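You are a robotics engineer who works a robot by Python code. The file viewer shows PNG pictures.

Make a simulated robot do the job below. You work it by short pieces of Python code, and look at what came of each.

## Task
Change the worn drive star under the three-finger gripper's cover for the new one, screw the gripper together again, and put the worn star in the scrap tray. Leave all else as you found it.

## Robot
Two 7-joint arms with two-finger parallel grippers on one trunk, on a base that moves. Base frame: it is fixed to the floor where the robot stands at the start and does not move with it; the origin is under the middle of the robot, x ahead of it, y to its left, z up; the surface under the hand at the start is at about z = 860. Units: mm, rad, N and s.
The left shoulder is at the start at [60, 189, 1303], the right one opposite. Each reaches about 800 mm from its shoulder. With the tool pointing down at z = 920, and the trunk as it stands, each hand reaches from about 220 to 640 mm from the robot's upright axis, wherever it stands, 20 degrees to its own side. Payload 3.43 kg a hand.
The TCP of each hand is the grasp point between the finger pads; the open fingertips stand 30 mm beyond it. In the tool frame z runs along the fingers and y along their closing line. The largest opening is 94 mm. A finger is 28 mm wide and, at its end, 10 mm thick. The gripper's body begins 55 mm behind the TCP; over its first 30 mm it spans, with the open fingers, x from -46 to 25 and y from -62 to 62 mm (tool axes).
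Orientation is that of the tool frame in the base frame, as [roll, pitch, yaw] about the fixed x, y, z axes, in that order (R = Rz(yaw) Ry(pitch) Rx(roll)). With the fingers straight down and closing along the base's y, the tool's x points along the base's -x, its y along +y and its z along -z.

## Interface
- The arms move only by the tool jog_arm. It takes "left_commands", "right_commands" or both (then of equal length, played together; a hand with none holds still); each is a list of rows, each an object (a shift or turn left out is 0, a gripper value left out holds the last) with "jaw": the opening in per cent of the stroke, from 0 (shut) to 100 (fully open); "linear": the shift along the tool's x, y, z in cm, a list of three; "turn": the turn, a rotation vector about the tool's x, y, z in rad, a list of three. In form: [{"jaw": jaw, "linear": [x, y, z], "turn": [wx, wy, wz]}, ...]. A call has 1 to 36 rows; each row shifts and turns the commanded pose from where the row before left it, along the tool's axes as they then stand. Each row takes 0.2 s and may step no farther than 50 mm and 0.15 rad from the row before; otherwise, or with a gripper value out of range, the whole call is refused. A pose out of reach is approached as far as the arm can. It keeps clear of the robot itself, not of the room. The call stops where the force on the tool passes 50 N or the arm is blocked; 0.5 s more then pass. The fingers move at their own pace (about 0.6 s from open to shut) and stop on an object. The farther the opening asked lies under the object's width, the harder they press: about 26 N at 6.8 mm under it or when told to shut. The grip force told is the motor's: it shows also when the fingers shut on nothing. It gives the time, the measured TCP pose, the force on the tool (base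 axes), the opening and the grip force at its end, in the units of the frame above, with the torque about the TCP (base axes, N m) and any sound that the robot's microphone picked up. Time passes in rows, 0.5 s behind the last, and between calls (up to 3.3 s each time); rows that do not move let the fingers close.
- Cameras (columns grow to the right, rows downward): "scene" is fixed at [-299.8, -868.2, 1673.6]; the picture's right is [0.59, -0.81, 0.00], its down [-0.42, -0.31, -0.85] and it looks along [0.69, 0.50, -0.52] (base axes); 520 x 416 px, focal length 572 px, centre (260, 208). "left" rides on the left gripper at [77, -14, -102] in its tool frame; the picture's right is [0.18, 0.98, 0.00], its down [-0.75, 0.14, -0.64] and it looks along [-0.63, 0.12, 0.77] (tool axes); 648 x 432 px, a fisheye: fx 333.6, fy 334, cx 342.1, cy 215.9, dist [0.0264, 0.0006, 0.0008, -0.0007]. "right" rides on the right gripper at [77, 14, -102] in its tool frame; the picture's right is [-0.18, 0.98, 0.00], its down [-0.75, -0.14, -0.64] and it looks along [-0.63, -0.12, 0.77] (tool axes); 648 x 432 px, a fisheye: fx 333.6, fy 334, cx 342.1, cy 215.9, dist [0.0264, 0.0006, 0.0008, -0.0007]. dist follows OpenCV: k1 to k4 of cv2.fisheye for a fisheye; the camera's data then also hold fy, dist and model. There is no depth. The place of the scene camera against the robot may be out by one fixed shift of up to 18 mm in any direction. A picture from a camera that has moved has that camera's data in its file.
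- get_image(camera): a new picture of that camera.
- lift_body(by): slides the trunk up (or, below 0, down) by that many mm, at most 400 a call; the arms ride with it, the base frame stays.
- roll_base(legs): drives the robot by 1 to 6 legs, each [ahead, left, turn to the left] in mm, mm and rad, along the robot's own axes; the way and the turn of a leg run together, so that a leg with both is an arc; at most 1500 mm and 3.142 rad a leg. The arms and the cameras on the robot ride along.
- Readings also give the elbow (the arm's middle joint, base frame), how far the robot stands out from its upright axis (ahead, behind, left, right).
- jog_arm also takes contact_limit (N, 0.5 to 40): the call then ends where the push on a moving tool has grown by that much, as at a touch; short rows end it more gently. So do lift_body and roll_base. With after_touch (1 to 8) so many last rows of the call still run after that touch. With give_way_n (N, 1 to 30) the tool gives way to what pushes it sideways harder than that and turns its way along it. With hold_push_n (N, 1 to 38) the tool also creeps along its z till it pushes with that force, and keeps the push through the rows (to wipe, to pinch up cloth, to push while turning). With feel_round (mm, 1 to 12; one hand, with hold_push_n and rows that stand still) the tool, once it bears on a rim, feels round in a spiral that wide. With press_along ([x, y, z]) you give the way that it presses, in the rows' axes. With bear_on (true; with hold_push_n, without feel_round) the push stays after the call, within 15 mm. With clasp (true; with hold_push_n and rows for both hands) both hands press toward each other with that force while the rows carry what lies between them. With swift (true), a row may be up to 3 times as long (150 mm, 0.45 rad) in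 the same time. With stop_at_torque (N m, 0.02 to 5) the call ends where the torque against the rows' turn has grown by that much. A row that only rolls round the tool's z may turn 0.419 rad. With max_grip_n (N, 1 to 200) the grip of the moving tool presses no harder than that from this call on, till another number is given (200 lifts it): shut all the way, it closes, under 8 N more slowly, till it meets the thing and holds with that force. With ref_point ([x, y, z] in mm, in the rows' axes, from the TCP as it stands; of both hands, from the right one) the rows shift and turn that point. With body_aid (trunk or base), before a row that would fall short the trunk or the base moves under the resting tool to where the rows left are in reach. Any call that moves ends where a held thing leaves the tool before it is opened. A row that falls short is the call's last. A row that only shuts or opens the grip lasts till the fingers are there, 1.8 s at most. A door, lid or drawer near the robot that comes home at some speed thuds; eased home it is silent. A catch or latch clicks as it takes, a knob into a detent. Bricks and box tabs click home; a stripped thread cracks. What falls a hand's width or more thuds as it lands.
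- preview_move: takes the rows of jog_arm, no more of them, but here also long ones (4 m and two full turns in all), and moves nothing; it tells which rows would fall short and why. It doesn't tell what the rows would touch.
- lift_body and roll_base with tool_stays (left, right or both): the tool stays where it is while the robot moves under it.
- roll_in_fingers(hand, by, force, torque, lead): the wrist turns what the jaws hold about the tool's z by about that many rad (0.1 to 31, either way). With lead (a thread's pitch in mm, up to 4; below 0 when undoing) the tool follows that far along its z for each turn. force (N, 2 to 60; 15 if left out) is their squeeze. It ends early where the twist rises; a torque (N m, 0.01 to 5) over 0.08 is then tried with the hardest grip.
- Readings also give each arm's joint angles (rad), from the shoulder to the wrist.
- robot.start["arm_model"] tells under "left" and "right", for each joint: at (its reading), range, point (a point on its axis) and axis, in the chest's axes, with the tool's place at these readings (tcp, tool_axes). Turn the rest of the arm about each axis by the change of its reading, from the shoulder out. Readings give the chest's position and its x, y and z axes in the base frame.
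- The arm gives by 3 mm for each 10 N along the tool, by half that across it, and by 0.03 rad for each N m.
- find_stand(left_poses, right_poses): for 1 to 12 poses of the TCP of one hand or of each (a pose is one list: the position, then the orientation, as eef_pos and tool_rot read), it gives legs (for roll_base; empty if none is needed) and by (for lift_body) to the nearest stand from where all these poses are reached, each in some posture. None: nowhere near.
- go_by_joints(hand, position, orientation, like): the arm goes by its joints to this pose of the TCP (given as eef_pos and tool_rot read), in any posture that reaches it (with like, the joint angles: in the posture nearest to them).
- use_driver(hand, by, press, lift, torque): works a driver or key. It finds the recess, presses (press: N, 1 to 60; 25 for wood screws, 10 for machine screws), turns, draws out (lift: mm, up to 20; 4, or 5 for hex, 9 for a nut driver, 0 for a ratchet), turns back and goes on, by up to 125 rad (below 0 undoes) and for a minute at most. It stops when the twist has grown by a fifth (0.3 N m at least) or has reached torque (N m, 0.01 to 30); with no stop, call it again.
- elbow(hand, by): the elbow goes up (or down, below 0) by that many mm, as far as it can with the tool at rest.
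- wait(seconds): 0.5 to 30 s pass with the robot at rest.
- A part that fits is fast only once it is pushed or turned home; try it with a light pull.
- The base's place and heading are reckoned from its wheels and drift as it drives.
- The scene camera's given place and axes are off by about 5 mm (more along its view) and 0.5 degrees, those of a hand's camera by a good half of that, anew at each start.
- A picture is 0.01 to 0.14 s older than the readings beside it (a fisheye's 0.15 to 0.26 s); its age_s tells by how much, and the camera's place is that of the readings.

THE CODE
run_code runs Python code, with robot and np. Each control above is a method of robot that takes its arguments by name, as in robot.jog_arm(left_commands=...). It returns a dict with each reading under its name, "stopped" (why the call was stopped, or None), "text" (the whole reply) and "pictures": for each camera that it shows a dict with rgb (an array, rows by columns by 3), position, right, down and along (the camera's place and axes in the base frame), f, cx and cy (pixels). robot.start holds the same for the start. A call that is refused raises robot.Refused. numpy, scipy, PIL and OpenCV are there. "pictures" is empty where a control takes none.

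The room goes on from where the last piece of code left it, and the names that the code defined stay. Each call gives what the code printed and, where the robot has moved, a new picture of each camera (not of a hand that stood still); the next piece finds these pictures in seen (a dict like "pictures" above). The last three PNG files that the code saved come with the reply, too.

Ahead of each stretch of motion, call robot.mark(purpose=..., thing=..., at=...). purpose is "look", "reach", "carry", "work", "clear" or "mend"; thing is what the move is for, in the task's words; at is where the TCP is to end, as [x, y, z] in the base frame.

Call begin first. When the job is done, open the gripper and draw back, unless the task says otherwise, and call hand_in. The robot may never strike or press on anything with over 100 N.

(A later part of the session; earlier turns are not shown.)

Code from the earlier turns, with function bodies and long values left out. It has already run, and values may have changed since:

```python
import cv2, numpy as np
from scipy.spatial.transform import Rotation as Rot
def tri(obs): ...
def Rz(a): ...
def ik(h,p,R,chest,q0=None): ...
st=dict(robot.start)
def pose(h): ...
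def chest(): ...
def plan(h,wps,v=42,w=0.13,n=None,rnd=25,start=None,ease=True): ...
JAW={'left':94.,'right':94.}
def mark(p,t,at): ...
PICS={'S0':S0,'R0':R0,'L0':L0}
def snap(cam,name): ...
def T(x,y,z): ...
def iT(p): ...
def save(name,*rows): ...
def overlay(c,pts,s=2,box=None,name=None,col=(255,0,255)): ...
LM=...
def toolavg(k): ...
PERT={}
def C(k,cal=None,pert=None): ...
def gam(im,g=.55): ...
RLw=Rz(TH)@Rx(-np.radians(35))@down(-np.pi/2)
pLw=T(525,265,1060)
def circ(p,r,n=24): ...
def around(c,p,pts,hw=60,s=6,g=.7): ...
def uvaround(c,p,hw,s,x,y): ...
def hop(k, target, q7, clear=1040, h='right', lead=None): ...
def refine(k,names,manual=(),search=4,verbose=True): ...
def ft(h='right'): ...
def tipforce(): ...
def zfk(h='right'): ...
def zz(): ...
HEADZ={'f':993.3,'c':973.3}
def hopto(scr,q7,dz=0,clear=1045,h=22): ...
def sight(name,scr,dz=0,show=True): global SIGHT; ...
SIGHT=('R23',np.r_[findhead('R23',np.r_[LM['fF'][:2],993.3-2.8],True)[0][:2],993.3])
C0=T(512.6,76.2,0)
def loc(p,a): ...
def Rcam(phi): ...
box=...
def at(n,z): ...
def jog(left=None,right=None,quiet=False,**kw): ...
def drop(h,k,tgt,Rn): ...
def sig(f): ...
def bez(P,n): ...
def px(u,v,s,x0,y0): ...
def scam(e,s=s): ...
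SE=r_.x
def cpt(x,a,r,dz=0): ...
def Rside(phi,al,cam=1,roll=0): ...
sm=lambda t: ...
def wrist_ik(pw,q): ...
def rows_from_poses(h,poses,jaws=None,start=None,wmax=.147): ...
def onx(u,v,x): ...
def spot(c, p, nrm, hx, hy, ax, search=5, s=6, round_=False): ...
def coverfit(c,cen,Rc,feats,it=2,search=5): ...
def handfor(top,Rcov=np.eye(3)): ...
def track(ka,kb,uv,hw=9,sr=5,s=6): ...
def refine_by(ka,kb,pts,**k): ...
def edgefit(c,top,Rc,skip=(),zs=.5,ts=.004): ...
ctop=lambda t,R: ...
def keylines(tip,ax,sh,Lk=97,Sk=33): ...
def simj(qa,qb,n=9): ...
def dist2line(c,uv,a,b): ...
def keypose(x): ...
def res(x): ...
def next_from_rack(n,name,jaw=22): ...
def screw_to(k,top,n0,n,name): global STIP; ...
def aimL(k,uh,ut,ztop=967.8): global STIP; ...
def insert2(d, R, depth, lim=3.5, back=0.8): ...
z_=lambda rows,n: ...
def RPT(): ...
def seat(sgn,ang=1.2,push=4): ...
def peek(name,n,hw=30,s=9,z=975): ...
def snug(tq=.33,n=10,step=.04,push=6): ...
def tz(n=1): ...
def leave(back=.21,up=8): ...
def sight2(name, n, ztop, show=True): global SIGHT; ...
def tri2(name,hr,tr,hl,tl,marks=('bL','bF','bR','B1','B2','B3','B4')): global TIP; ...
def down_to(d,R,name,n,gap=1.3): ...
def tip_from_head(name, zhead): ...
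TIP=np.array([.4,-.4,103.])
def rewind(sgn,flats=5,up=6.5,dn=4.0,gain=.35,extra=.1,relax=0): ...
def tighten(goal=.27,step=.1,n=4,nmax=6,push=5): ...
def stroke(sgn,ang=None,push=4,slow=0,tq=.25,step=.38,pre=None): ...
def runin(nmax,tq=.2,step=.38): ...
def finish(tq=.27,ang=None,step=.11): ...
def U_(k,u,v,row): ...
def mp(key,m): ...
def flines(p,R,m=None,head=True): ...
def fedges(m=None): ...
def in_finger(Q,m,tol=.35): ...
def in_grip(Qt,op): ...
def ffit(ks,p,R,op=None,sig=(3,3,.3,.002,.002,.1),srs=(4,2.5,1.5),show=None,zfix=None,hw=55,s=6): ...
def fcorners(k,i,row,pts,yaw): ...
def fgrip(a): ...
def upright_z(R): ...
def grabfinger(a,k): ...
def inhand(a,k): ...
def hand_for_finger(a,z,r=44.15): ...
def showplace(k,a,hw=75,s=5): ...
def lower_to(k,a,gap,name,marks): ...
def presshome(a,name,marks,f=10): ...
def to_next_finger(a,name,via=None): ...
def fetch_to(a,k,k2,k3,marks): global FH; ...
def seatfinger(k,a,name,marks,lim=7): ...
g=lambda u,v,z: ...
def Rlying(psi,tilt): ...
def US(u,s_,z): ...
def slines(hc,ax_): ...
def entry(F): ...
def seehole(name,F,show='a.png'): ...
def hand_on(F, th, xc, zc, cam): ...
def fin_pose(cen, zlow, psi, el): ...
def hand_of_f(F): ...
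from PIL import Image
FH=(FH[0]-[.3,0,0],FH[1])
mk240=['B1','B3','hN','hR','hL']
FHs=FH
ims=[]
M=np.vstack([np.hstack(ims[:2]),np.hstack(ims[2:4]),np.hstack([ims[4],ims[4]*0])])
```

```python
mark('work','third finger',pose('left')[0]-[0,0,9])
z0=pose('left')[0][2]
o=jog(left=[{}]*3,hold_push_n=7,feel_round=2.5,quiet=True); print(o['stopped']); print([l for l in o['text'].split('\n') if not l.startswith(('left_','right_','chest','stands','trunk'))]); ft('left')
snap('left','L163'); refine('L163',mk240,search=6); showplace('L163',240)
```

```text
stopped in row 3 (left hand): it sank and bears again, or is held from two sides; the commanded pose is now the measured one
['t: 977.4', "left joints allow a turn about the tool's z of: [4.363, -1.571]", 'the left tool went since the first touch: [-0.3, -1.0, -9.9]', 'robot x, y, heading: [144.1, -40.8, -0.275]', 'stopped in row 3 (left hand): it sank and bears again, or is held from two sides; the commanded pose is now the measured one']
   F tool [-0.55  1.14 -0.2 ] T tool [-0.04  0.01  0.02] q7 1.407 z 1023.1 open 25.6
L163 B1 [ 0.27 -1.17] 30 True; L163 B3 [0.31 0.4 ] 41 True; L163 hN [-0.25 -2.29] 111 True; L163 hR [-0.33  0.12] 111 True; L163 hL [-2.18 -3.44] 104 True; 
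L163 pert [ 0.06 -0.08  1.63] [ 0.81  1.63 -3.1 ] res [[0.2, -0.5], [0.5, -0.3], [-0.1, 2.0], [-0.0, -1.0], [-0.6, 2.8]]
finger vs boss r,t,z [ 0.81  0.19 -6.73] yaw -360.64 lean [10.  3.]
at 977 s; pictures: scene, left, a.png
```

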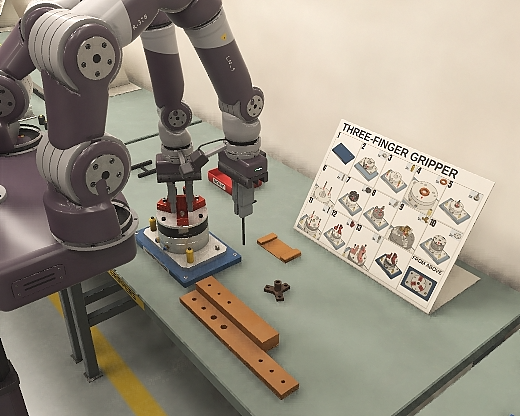

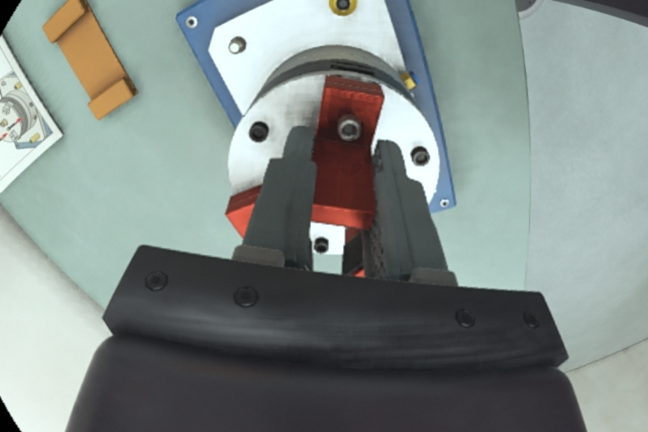

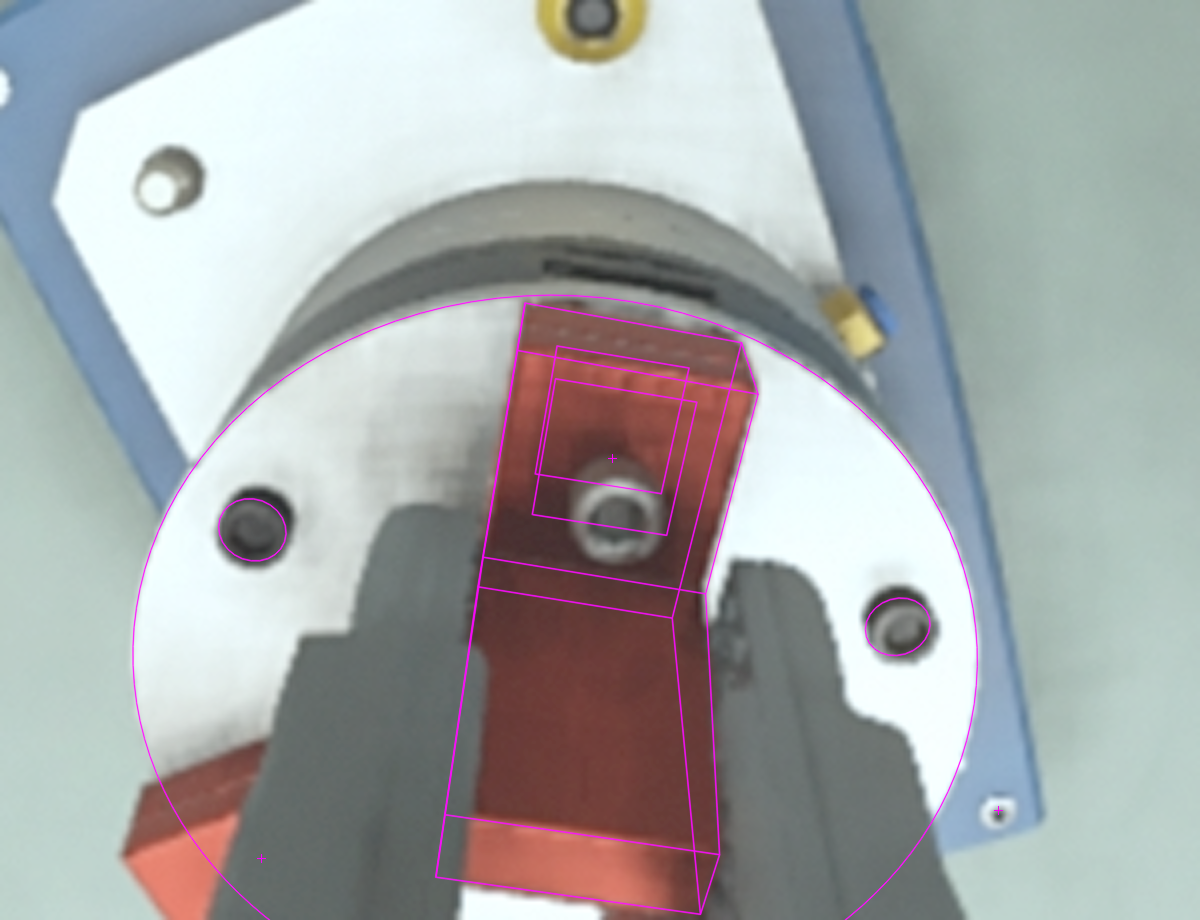

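```python
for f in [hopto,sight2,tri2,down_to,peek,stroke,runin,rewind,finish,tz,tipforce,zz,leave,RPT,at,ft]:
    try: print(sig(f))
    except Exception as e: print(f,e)
print(iT(pLw),RLw.round(2),TIP,HEADZ)
print({k:iT(v).round(2) for k,v in LM.items() if k[0] in 'fbh'})
```

```text
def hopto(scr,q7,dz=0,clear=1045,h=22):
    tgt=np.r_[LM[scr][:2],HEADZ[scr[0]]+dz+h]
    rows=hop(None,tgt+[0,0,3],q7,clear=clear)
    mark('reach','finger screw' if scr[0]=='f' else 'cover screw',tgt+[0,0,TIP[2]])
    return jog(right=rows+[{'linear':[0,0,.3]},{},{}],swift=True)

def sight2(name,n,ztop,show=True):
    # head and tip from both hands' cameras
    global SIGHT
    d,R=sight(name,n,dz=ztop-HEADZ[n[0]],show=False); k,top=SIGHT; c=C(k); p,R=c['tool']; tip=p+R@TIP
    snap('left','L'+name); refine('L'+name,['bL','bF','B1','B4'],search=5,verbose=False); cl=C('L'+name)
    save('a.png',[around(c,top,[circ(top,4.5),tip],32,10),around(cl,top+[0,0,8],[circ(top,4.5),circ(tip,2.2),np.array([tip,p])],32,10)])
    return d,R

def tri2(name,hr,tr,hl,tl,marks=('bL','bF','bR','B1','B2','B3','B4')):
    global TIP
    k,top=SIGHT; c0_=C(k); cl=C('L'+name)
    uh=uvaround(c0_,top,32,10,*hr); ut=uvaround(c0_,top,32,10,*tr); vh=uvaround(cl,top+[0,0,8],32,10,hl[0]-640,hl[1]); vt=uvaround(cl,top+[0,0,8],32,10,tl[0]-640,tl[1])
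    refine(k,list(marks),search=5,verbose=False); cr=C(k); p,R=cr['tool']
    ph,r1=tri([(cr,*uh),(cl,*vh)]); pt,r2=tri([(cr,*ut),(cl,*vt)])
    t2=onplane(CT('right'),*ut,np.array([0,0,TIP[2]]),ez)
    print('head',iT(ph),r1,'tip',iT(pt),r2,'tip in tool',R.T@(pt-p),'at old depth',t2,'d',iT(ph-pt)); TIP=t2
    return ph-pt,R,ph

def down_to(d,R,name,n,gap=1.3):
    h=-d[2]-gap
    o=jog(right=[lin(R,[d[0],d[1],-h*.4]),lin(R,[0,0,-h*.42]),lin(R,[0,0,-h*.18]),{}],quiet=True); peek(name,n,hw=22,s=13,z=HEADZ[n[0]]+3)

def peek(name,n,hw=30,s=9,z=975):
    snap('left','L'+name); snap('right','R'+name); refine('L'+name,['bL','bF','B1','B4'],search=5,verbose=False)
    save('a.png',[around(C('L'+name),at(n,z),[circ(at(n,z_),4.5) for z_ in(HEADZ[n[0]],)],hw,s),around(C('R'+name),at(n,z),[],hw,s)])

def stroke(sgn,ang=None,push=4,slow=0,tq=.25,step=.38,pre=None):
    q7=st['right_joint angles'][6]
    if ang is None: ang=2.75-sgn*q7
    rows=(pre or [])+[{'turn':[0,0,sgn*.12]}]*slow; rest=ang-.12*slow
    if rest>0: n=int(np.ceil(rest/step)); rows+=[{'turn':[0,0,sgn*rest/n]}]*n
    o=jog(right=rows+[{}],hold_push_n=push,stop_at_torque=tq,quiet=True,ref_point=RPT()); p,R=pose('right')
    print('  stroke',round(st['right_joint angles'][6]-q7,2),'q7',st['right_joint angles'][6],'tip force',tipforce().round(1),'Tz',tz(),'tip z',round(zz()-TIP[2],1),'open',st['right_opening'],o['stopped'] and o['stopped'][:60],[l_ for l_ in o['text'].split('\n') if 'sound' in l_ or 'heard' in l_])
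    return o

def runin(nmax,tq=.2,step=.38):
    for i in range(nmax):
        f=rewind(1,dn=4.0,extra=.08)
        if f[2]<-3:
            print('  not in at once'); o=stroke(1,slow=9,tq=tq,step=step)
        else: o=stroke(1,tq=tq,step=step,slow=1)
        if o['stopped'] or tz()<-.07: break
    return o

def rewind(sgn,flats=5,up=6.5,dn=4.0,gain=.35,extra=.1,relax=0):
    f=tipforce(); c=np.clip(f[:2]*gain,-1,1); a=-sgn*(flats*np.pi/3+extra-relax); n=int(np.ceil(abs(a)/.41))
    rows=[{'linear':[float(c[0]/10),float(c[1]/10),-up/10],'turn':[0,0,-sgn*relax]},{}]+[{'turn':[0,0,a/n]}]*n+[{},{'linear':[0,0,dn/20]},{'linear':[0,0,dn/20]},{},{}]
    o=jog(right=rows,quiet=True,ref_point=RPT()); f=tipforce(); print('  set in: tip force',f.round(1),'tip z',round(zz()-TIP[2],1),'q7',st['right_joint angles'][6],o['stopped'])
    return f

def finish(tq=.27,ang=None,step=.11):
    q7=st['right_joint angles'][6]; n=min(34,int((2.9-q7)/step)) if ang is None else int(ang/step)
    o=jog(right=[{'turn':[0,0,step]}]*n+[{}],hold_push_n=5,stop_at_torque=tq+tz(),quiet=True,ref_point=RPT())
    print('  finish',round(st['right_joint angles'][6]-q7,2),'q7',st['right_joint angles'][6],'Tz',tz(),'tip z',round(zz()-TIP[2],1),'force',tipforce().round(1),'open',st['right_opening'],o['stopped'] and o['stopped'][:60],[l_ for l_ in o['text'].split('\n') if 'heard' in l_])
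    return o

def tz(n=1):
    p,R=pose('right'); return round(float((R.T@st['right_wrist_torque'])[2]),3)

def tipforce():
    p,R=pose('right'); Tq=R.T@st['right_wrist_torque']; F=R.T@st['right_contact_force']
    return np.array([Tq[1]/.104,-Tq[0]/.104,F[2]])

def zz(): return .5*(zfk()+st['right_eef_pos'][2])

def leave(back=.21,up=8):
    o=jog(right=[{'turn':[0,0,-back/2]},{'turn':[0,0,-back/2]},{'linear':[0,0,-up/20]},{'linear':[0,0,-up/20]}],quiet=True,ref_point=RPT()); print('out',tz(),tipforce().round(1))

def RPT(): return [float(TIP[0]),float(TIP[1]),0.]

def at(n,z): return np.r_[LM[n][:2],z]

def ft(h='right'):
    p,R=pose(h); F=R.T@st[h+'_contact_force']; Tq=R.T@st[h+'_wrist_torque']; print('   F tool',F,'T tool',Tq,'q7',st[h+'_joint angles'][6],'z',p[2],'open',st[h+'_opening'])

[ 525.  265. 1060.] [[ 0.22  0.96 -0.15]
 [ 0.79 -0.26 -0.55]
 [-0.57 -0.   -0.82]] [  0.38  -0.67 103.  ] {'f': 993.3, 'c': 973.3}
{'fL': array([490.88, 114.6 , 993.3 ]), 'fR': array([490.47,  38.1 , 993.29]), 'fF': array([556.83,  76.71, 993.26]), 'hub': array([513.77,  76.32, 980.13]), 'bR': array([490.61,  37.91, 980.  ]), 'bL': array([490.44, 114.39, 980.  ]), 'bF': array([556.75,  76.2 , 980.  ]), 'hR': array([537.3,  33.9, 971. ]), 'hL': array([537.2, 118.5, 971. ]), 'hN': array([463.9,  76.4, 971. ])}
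at 977 s; pictures: none, as the robot has not moved
```

```python
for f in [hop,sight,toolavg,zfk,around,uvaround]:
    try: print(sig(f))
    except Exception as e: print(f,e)
pl,Rl=pose('left')
wps=[(pl+[0,0,60],Rl,42),(T(505,130,1115),Rl,70),(pLw,RLw,94)]
rows=[{'jaw':42/.94}]+plan('left',wps,v=42,w=.14,rnd=25)
print(len(rows)); pv=robot.preview_move(left_commands=rows); print(pv['text'][:600])
print(np.degrees(Rot.from_matrix(Rl.T@RLw).as_rotvec()))
print([ (k,C(k)['tool'][0].round()) for k in ('L116','L123')])
```

```text
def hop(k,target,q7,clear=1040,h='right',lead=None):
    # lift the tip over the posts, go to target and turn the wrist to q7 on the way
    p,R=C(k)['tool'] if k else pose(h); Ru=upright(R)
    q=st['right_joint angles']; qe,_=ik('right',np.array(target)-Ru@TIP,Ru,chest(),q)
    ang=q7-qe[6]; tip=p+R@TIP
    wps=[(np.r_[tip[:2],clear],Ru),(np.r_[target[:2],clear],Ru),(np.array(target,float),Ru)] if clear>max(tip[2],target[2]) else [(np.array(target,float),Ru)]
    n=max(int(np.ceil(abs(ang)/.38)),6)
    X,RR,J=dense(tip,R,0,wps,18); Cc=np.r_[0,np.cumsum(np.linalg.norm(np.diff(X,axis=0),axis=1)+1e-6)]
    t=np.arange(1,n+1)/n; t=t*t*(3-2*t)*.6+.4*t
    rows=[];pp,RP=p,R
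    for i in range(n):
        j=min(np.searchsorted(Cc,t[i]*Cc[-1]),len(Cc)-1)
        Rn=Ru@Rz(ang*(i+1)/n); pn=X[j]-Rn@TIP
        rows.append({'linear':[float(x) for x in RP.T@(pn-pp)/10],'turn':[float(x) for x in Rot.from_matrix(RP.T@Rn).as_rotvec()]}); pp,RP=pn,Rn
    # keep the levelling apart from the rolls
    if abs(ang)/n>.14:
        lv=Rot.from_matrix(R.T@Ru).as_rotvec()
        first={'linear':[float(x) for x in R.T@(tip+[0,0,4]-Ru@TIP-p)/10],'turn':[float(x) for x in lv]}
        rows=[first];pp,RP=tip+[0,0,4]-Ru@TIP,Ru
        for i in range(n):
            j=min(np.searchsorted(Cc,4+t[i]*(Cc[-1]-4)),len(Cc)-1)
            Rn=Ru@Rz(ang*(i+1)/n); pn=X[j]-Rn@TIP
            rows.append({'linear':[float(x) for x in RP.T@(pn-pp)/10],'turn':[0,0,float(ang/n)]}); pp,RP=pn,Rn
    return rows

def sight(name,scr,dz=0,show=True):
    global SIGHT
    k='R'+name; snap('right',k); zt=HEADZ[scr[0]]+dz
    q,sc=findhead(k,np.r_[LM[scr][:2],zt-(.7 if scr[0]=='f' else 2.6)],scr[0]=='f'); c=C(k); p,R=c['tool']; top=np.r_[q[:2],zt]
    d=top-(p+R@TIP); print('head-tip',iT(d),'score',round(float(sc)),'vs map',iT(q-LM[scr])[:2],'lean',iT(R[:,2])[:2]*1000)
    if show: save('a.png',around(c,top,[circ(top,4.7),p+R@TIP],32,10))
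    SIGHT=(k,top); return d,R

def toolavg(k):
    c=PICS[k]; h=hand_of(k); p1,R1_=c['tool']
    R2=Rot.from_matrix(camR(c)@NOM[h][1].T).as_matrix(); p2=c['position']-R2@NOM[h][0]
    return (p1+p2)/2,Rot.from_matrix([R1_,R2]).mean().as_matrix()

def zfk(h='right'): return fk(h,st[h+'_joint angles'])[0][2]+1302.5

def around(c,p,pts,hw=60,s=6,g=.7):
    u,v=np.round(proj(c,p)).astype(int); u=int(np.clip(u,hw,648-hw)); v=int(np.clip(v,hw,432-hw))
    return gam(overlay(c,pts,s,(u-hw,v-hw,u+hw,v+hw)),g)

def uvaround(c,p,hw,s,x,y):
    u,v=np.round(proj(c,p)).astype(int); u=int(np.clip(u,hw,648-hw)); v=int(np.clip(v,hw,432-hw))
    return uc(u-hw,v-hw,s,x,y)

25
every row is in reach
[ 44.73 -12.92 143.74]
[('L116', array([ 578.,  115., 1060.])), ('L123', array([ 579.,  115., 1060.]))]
at 977 s; pictures: scene
```

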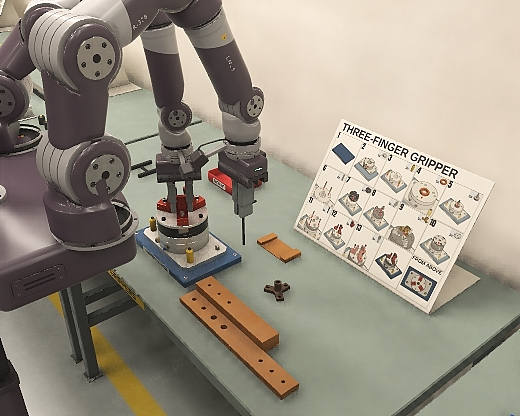

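```python
a_=np.degrees(np.arctan2(*iT(pLw-C0)[1::-1])); cam=pLw+RLw@[77,-14,-102]; print(a_,iT(cam),np.degrees(np.arctan2(*iT(cam-C0)[1::-1])))
az=np.degrees(np.arctan2(*iT(cam-C0)[1::-1])); Q=Rz(np.radians(120-az))
pLv=C0+Q@(pLw-C0); RLv=Q@RLw; print(iT(pLv))
wps=[(pl+[0,0,58],Rl,42),(T(478,130,1112),Rl@Rot.from_rotvec(Rot.from_matrix(Rl.T@RLv).as_rotvec()*.45).as_matrix(),75),(pLv,RLv,94)]
rows=[{'jaw':42/.94}]+plan('left',wps,v=42,w=.145,rnd=20)+[{}]
print(len(rows)); pv=robot.preview_move(left_commands=rows); print(pv['text'][:600])
P=pl.copy();R=Rl.copy()
for r_ in rows:
    P=P+R@np.array(r_.get('linear',[0,0,0]))*10; R=R@Rot.from_rotvec(r_.get('turn',[0,0,0])).as_matrix(); print(iT(P).round(),round(r_.get('jaw',-1)),end=' ')
q,e=ik('left',pLv,RLv,chest(),st['left_joint angles']); print(np.round(q,2),e)
```

```text
86.24232656172182 [ 511.    386.58 1099.39] 90.2953559563074
[ 429.81  246.33 1060.  ]
20
every row is in reach
[ 500.   53. 1023.] 45 [ 500.   53. 1046.] 17 [ 498.   58. 1080.] 46 [ 496.   66. 1086.] 51 [ 493.   77. 1091.] 56 [ 490.   89. 1095.] 61 [ 487.  100. 1100.] 66 [ 483.  111. 1104.] 71 [ 480.  122. 1108.] 76 [ 476.  135. 1108.] 81 [ 470.  149. 1104.] 83 [ 465.  162. 1098.] 85 [ 459.  176. 1091.] 88 [ 453.  190. 1085.] 90 [ 447.  204. 1079.] 93 [ 442.  218. 1073.] 95 [ 436.  231. 1067.] 97 [ 432.  242. 1062.] 99 [ 430.  246. 1060.] 100 [ 430.  246. 1060.] -1 [ 0.79  0.64  0.28  2.4  -1.58 -0.59 -0.31] 0.0018899661793251477
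at 977 s; pictures: scene
```

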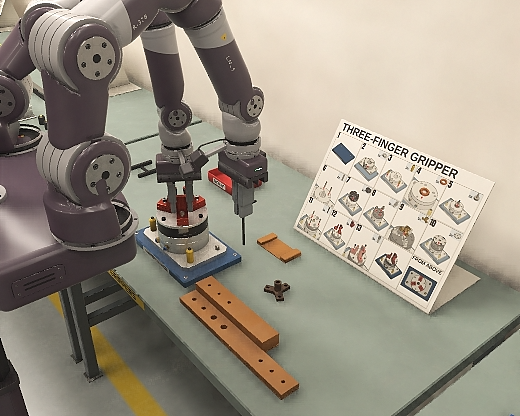

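```python
JAW['left']=42.
wps=[(pl+[0,0,62],Rl,42),(T(478,130,1112),Rl@Rot.from_rotvec(Rot.from_matrix(Rl.T@RLv).as_rotvec()*.45).as_matrix(),75),(pLv,RLv,94)]
rows=[{'jaw':42/.94}]+plan('left',wps,v=42,w=.145,rnd=20)+[{}]
mark('clear','third finger',pLv)
o=jog(left=rows,quiet=True); print(o['stopped'],st['left_joint angles'])
snap('left','L164'); refine('L164',['B1','B2','B3','B4','hN','hL','hR'],search=5)
c=C('L164')
save('a.png',around(c,C0+[0,0,990],[circ(at(n,z_),4.5) for n in('fF','fL','fR') for z_ in(993.3,997.5)],85,7))
```

```text
e l [-0.86  0.47 -1.4 ] [0. 2. 2.]
None [0.798, 0.394, 0.527, 2.283, -1.756, -0.597, -0.103]
L164 B2 [-4.91  0.66] 16 False; L164 B3 [-4.77  1.39] 2 False; L164 B4 [-0.3   0.46] 16 False; L164 hN [-2.2   4.48] 58 False; L164 hL [-3.35  3.64] 57 False; L164 hR [-4.37  2.33] 1 False;
at 982 s; pictures: scene, left, a.png
```

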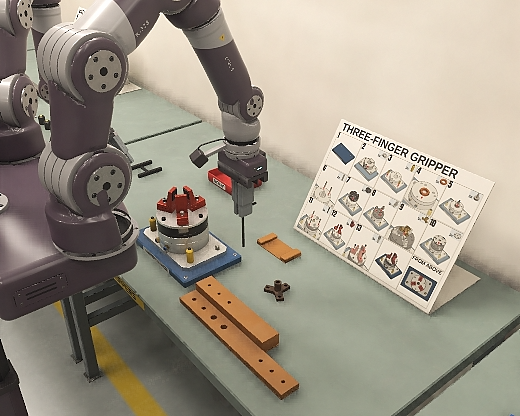

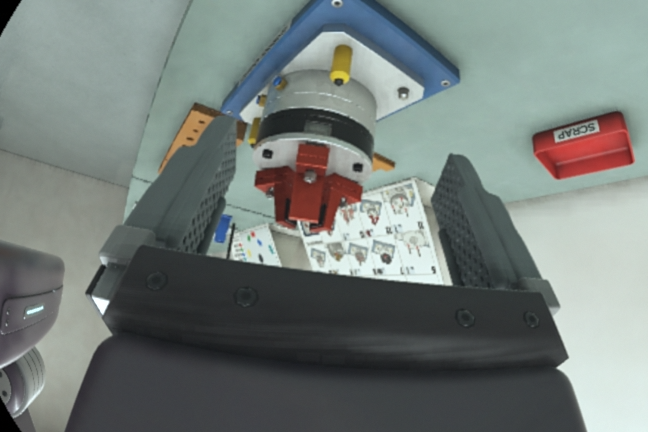

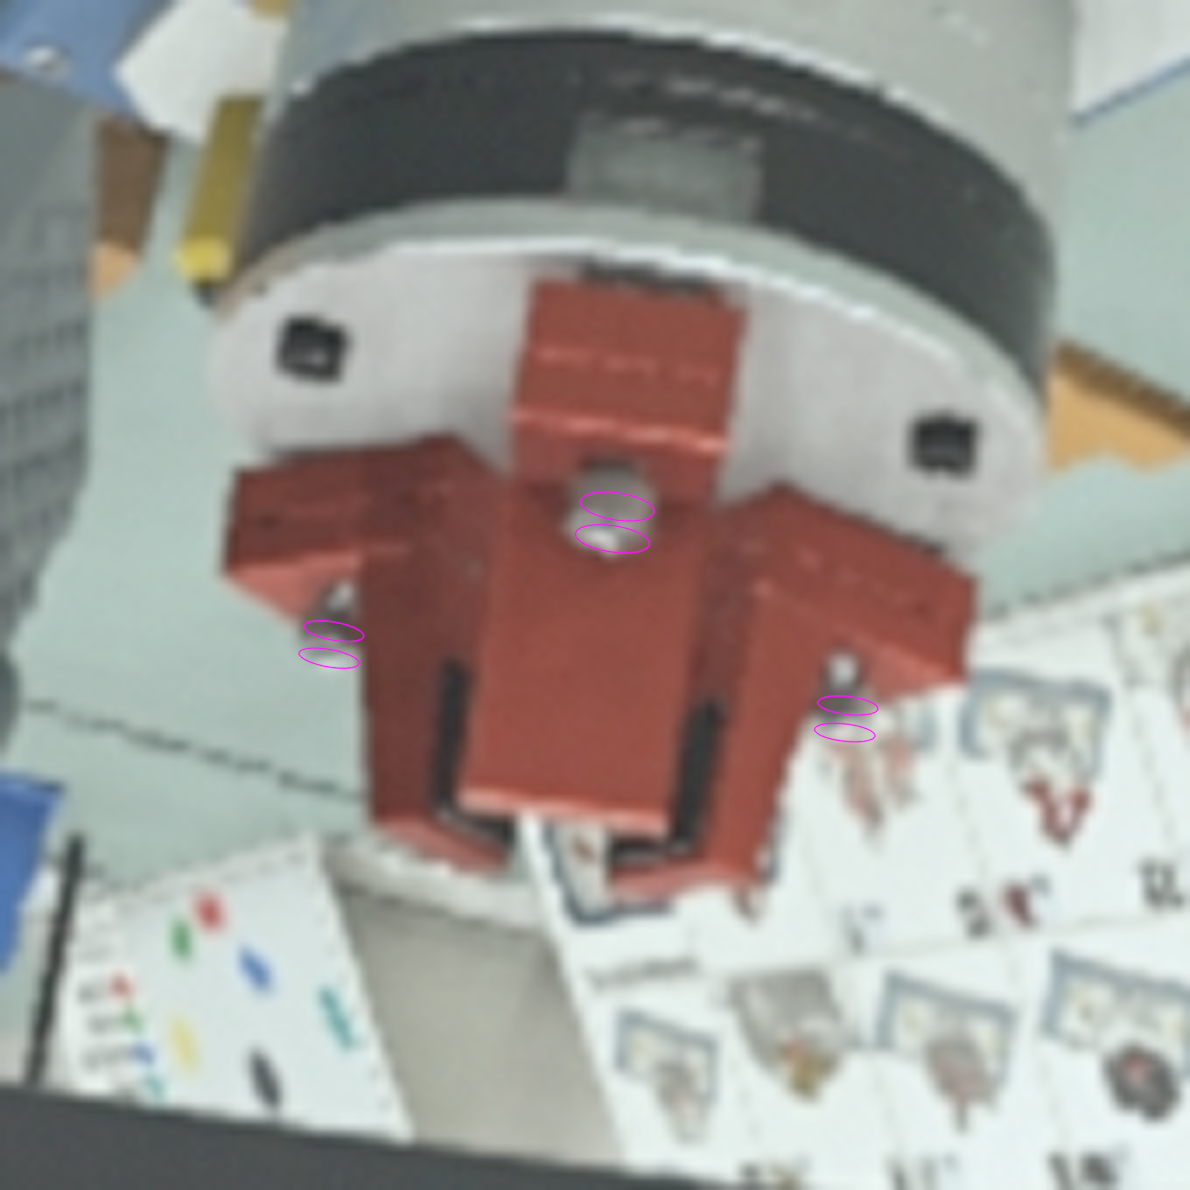

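```python
FMK=['hN','hL','hR','B1','B2','B3','B4']
def sight3(name,n,ztop):
    global SIGHT
    k='R'+name; snap('right',k); refine(k,FMK,search=5,verbose=False); c=C(k); p,R=c['tool']; tip=p+R@TIP; top=at(n,ztop); SIGHT=(k,top)
    snap('left','L'+name); cl=C('L'+name)
    print('map head - tip',iT(top-tip).round(2),'lean',(iT(R[:,2])[:2]*1000).round())
    save('a.png',[around(c,top,[circ(top,4.5),tip],32,10),around(cl,top+[0,0,8],[circ(top,4.5),circ(tip,2.2),np.array([tip,p])],32,10)])
def peek(name,n,hw=30,s=9,z=975):
    snap('left','L'+name); snap('right','R'+name)
    save('a.png',[around(C('L'+name),at(n,z),[circ(at(n,z_),4.5) for z_ in(HEADZ[n[0]],)],hw,s),around(C('R'+name),at(n,z),[],hw,s)])
o=hopto('fR',-2.7,dz=4.2,clear=1022,h=14); print(o['stopped'])
sight3('165','fR',997.5)
```

```text
t 984.8 stopped: None
  right [482.6, -93.5, 1114.6] [3.141, -0.003, -0.034] F [-0.9, -0.4, -0.8] T [0.01, 0.01, -0.01] open 4.5 26.0 q [-0.684, 0.269, 0.522, 1.752, -0.003, 0.595, -2.695]
  > right joints allow a turn about the tool's z of: [5.585, -0.175]
   e r [-0.71 -1.45 -2.19] [ 5. -5.  5.]
None
map head - tip [ -1.54   0.43 -14.86] lean [ 4. -0.]
at 985 s; pictures: scene, right, a.png
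```

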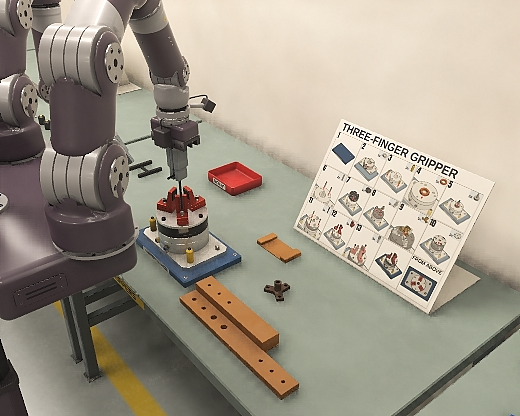

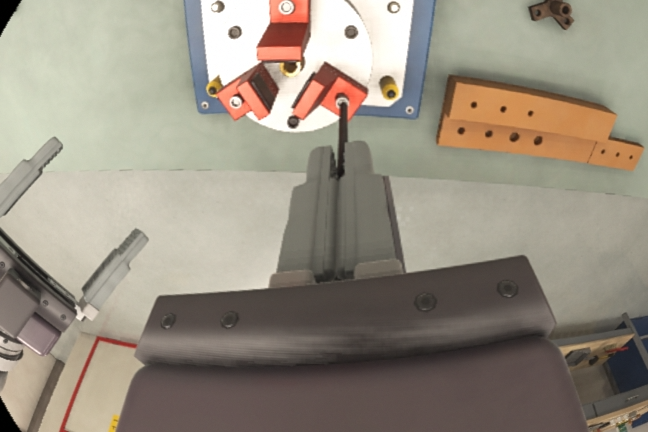

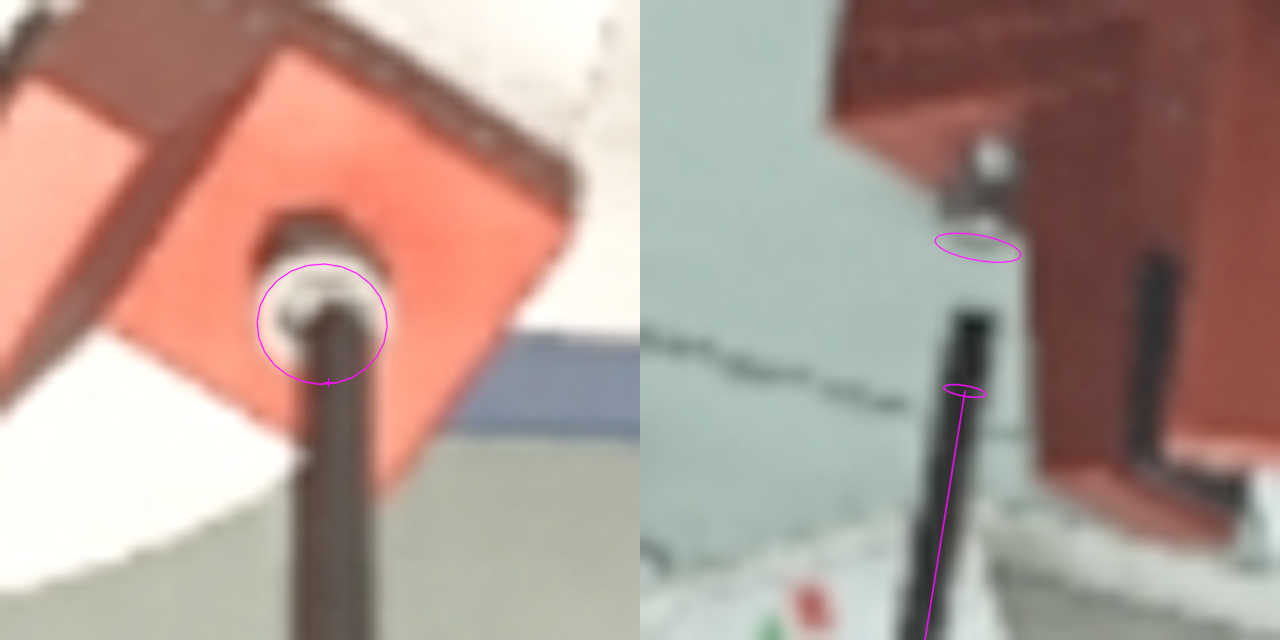

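```python
rk=[k for k in PICS if k.startswith('R')]; print(rk[-12:])
ims=[]
for k in rk[-6:]:
    c=C(k); p,R=c['tool']
    ims.append(gam(overlay(c,[p+R@TIP,p+R@[0,0,30],p+R@[0,0,10]],4,(305,80,375,290)),.5))
save('a.png',ims)
s=snap('scene','S165'); Image.fromarray(s['rgb'][100:240,130:230]).resize((700,980),Image.LANCZOS).save('b.png')
Image.fromarray(PICS['S156']['rgb'][150:270,200:290]).resize((720,960),Image.LANCZOS).save('c.png')
```

```text
['R117', 'R118', 'R119', 'R120', 'R121', 'R122', 'R123', 'R124', 'R126', 'R129', 'R134', 'R165']
at 985 s; pictures: a.png, b.png, c.png
```

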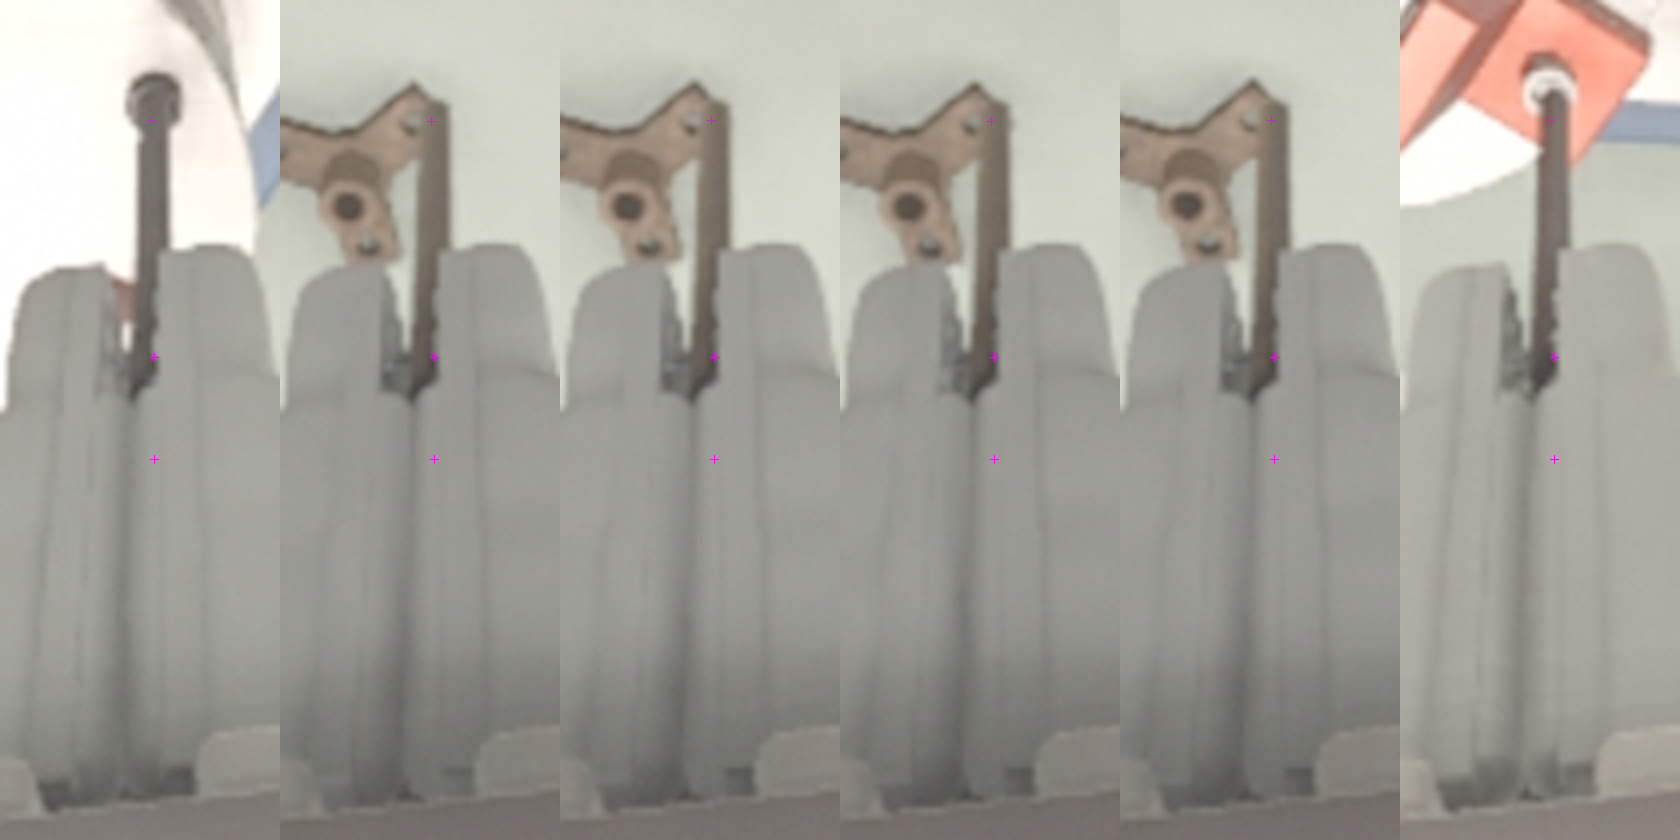

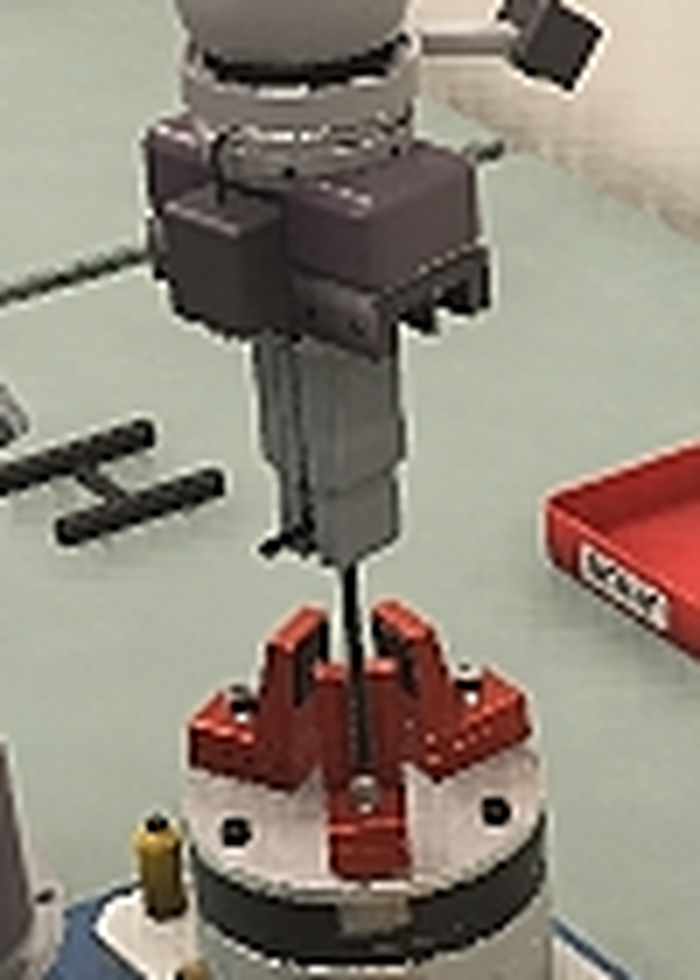

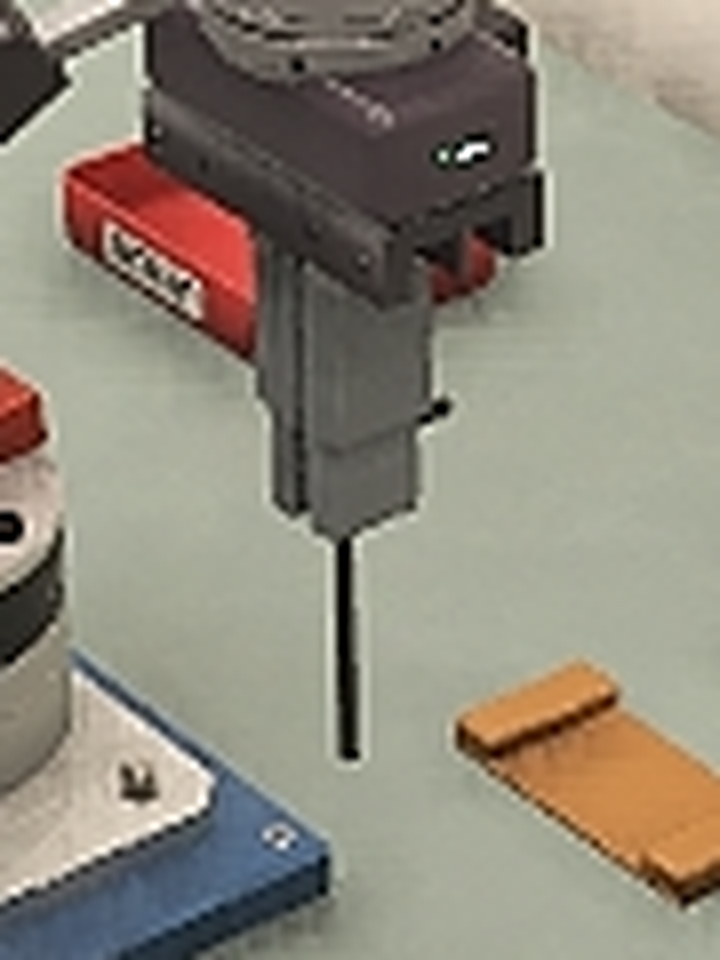

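```python
def tri3(name,hr,tr,hl,tl,upd_=True):
    global TIP
    k,top=SIGHT; cr=C(k); cl=C('L'+name); p,R=cr['tool']
    uh=uvaround(cr,top,32,10,*hr); ut=uvaround(cr,top,32,10,*tr); vh=uvaround(cl,top+[0,0,8],32,10,hl[0]-640,hl[1]); vt=uvaround(cl,top+[0,0,8],32,10,tl[0]-640,tl[1])
    ph,r1=tri([(cr,*uh),(cl,*vh)]); pt,r2=tri([(cr,*ut),(cl,*vt)])
    print('head',iT(ph).round(2),np.round(r1,1),'tip',iT(pt).round(2),np.round(r2,1),'tip in tool',(R.T@(pt-p)).round(2),'d',iT(ph-pt).round(2))
    if upd_: TIP=R.T@(pt-p)
    return ph-pt,R,ph
TIP_old=TIP.copy()
d,R_,ph=tri3('165',(322,315),(336,330),(980,240),(975,318),upd_=False)
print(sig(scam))
for k in ('S156','S165'):
    print(k,[kk for kk in PICS[k]])
```

```text
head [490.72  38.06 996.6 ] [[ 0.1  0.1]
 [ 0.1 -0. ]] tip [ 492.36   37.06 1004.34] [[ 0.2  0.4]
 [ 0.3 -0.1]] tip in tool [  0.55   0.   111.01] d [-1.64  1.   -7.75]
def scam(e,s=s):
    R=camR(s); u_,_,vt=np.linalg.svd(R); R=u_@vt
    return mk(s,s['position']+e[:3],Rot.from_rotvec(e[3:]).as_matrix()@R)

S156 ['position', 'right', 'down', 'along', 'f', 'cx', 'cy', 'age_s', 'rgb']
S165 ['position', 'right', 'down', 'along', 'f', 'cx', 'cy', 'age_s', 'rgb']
at 985 s; pictures: none, as the robot has not moved
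```

```python
pR0=np.array([462.8,-284.,1104.7]); RR0=Rcam(180)
c=scam(SE,PICS['S156']); 
im1=overlay(c,[pR0+RR0@[0,0,z] for z in(0,30,103,111)]+[pR0+RR0@[-33,0,z] for z in(10,18)],8,(220,180,280,260))
p,R=C('R165')['tool']; c2=scam(SE,PICS['S165'])
im2=overlay(c2,[p+R@[0,0,z] for z in(0,30,103,111)]+[p+R@[-33,0,z] for z in(10,18)],8,(150,145,210,225))
save('a.png',[im1,im2])
for k in ['R121','R122','R123','R124','R126','R129','R134','R165']: print(k,PICS[k].get('age_s'),iT(C(k)['tool'][0]).round(1))
```

```text
R121 0.19 [ 537.2  117.6 1076.9]
R122 0.19 [ 536.1  117.2 1076.1]
R123 0.191 [ 537.2  117.1 1077.5]
R124 0.177 [ 519.6 -153.  1105. ]
R126 0.183 [ 520.5 -152.2 1104.1]
R129 0.191 [ 519.8 -152.8 1105.8]
R134 0.19 [ 520.6 -152.4 1104.6]
R165 0.195 [ 491.3   37.  1115.4]
at 985 s; pictures: a.png
```

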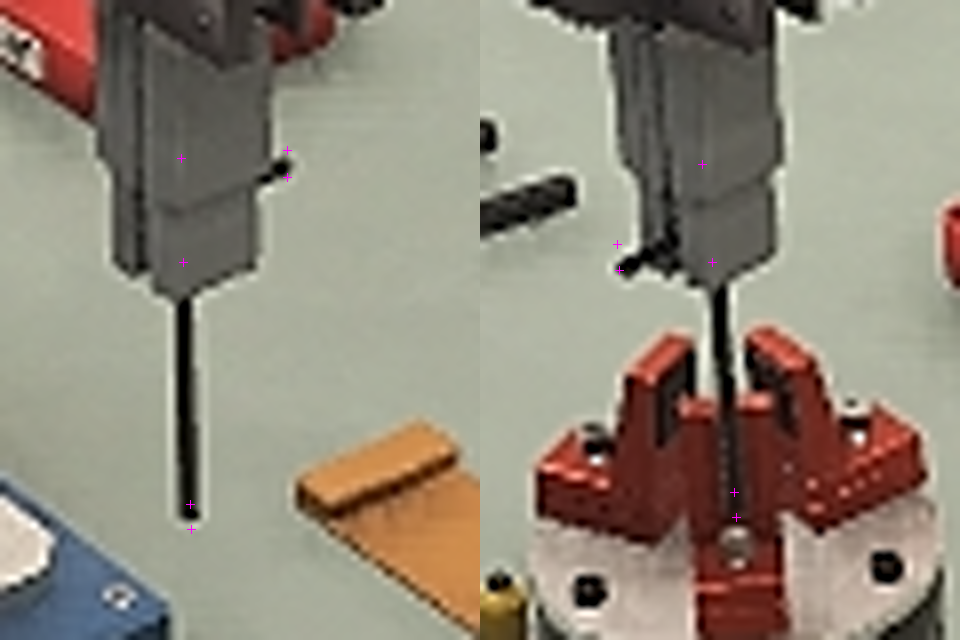

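```python
d,R_,ph=tri3('165',(322,315),(336,330),(980,240),(975,318))
down_to(d,R_,'166','fR',gap=1.3); ft()
```

```text
head [490.72  38.06 996.6 ] [[ 0.1  0.1]
 [ 0.1 -0. ]] tip [ 492.36   37.06 1004.34] [[ 0.2  0.4]
 [ 0.3 -0.1]] tip in tool [  0.55   0.   111.01] d [-1.64  1.   -7.75]
   e r [ 0.75 -1.96 -2.95] [ 4. -5.  3.]
   F tool [ 0.79 -0.13  0.3 ] T tool [-0.03  0.06  0.01] q7 -2.69 z 1107.4 open 4.5
at 986 s; pictures: scene, right, a.png
```

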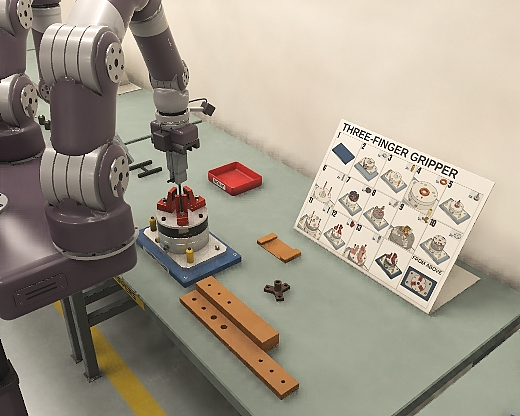

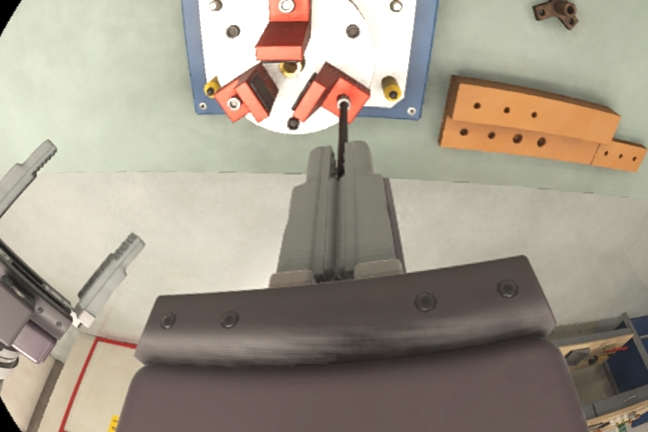

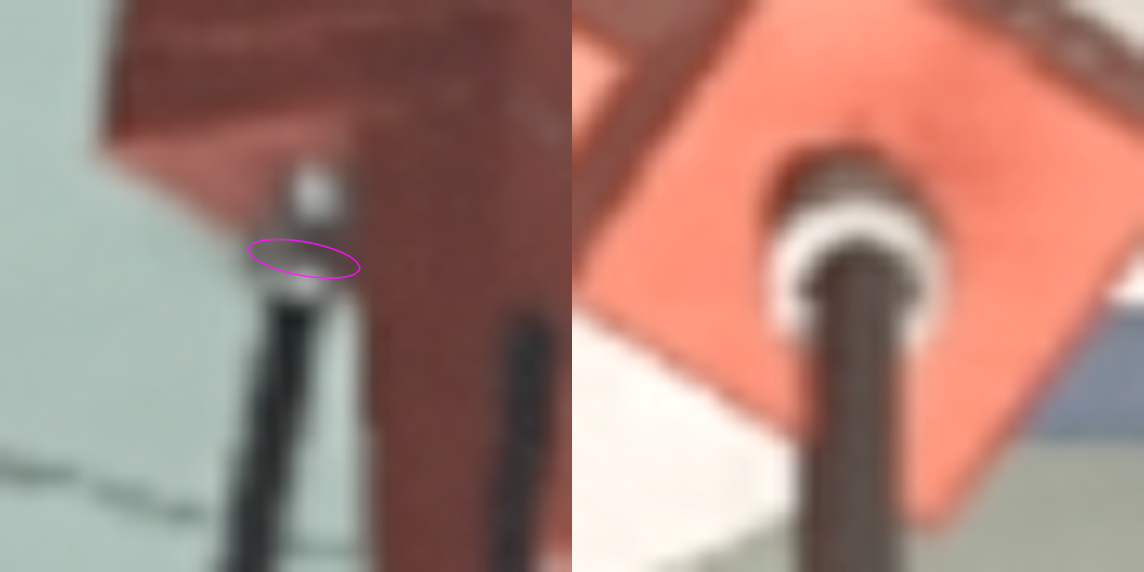

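```python
mark('work','finger screw',pose('right')[0]-[0,0,6])
print(zz()-TIP[2])
o=stroke(1,slow=9,step=.34,tq=.2)
peek('167','fR',hw=22,s=13,z=996)
```

```text
1005.9177458202732
  stroke 5.45 q7 2.756 tip force [ 0.1 -0.5 -3.5] Tz 0.01 tip z 1001.9 open 4.5 None []
at 991 s; pictures: scene, right, a.png
```

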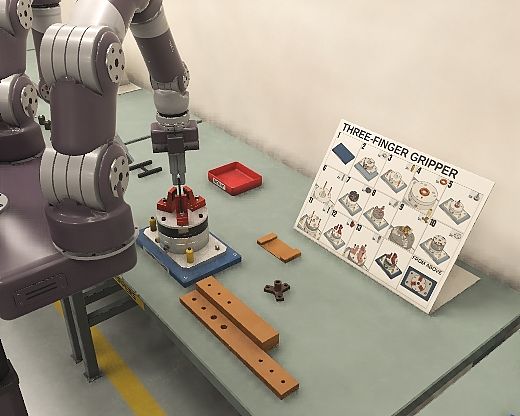

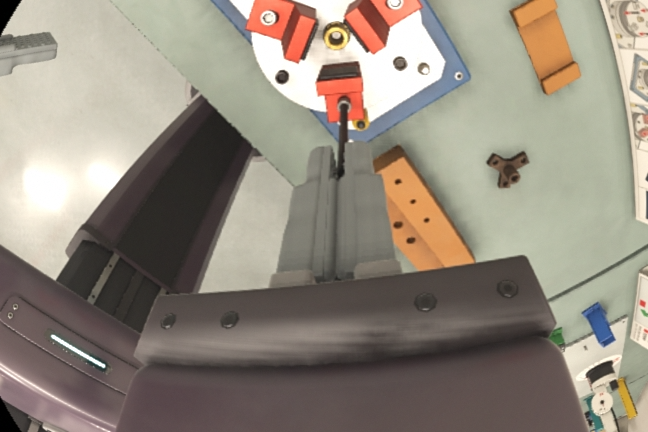

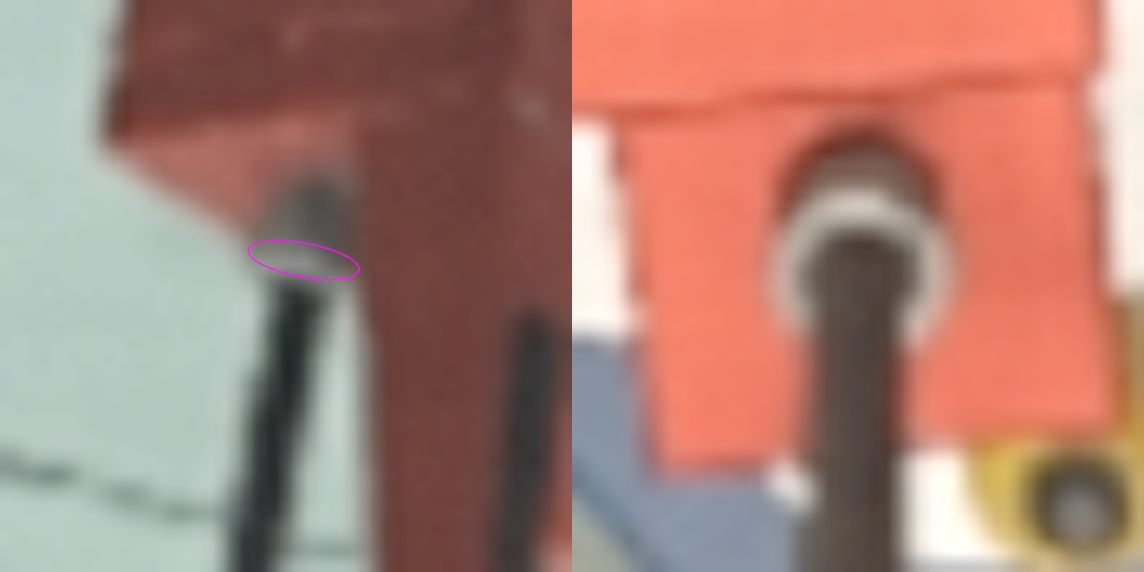

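```python
mark('mend','key',pose('right')[0]-[0,0,9])
z0=zz()
o=jog(right=[{},{}]+[{'linear':[0,0,.15]}]*6+[{}],max_grip_n=4,contact_limit=14,quiet=True); print(o['stopped'],round(z0-zz(),1),st['right_finger_force']); ft()
o=jog(right=[{'jaw':0},{},{}],max_grip_n=200,quiet=True); print(st['right_finger_force']); ft()
peek('168','fR',hw=22,s=13,z=996)
s=snap('scene','S168'); p,R=C('R168')['tool']
save('b.png',[overlay(scam(SE,s),[p+R@[0,0,z] for z in(0,30,103,111)]+[p+R@[-33,0,z] for z in(10,18)],8,(150,145,210,225)),gam(overlay(C('R168'),[p+R@[.5,0,102],p+R@[.5,0,111]],8,(315,80,375,160)),.6)])
```

```text
e r [-0.47 -1.65  1.8 ] [ 7. -0.  1.]
None 7.4 5.6
   F tool [-0.34  0.05 -6.4 ] T tool [ 0.02 -0.05 -0.02] q7 2.744 z 1095.6 open 4.8
   e r [-0.54 -1.78  1.7 ] [ 8. -4.  5.]
26.1
   F tool [ 0.24  0.22 -5.2 ] T tool [-0.    0.03  0.02] q7 2.74 z 1095.5 open 4.3
at 994 s; pictures: scene, right, a.png, b.png
```

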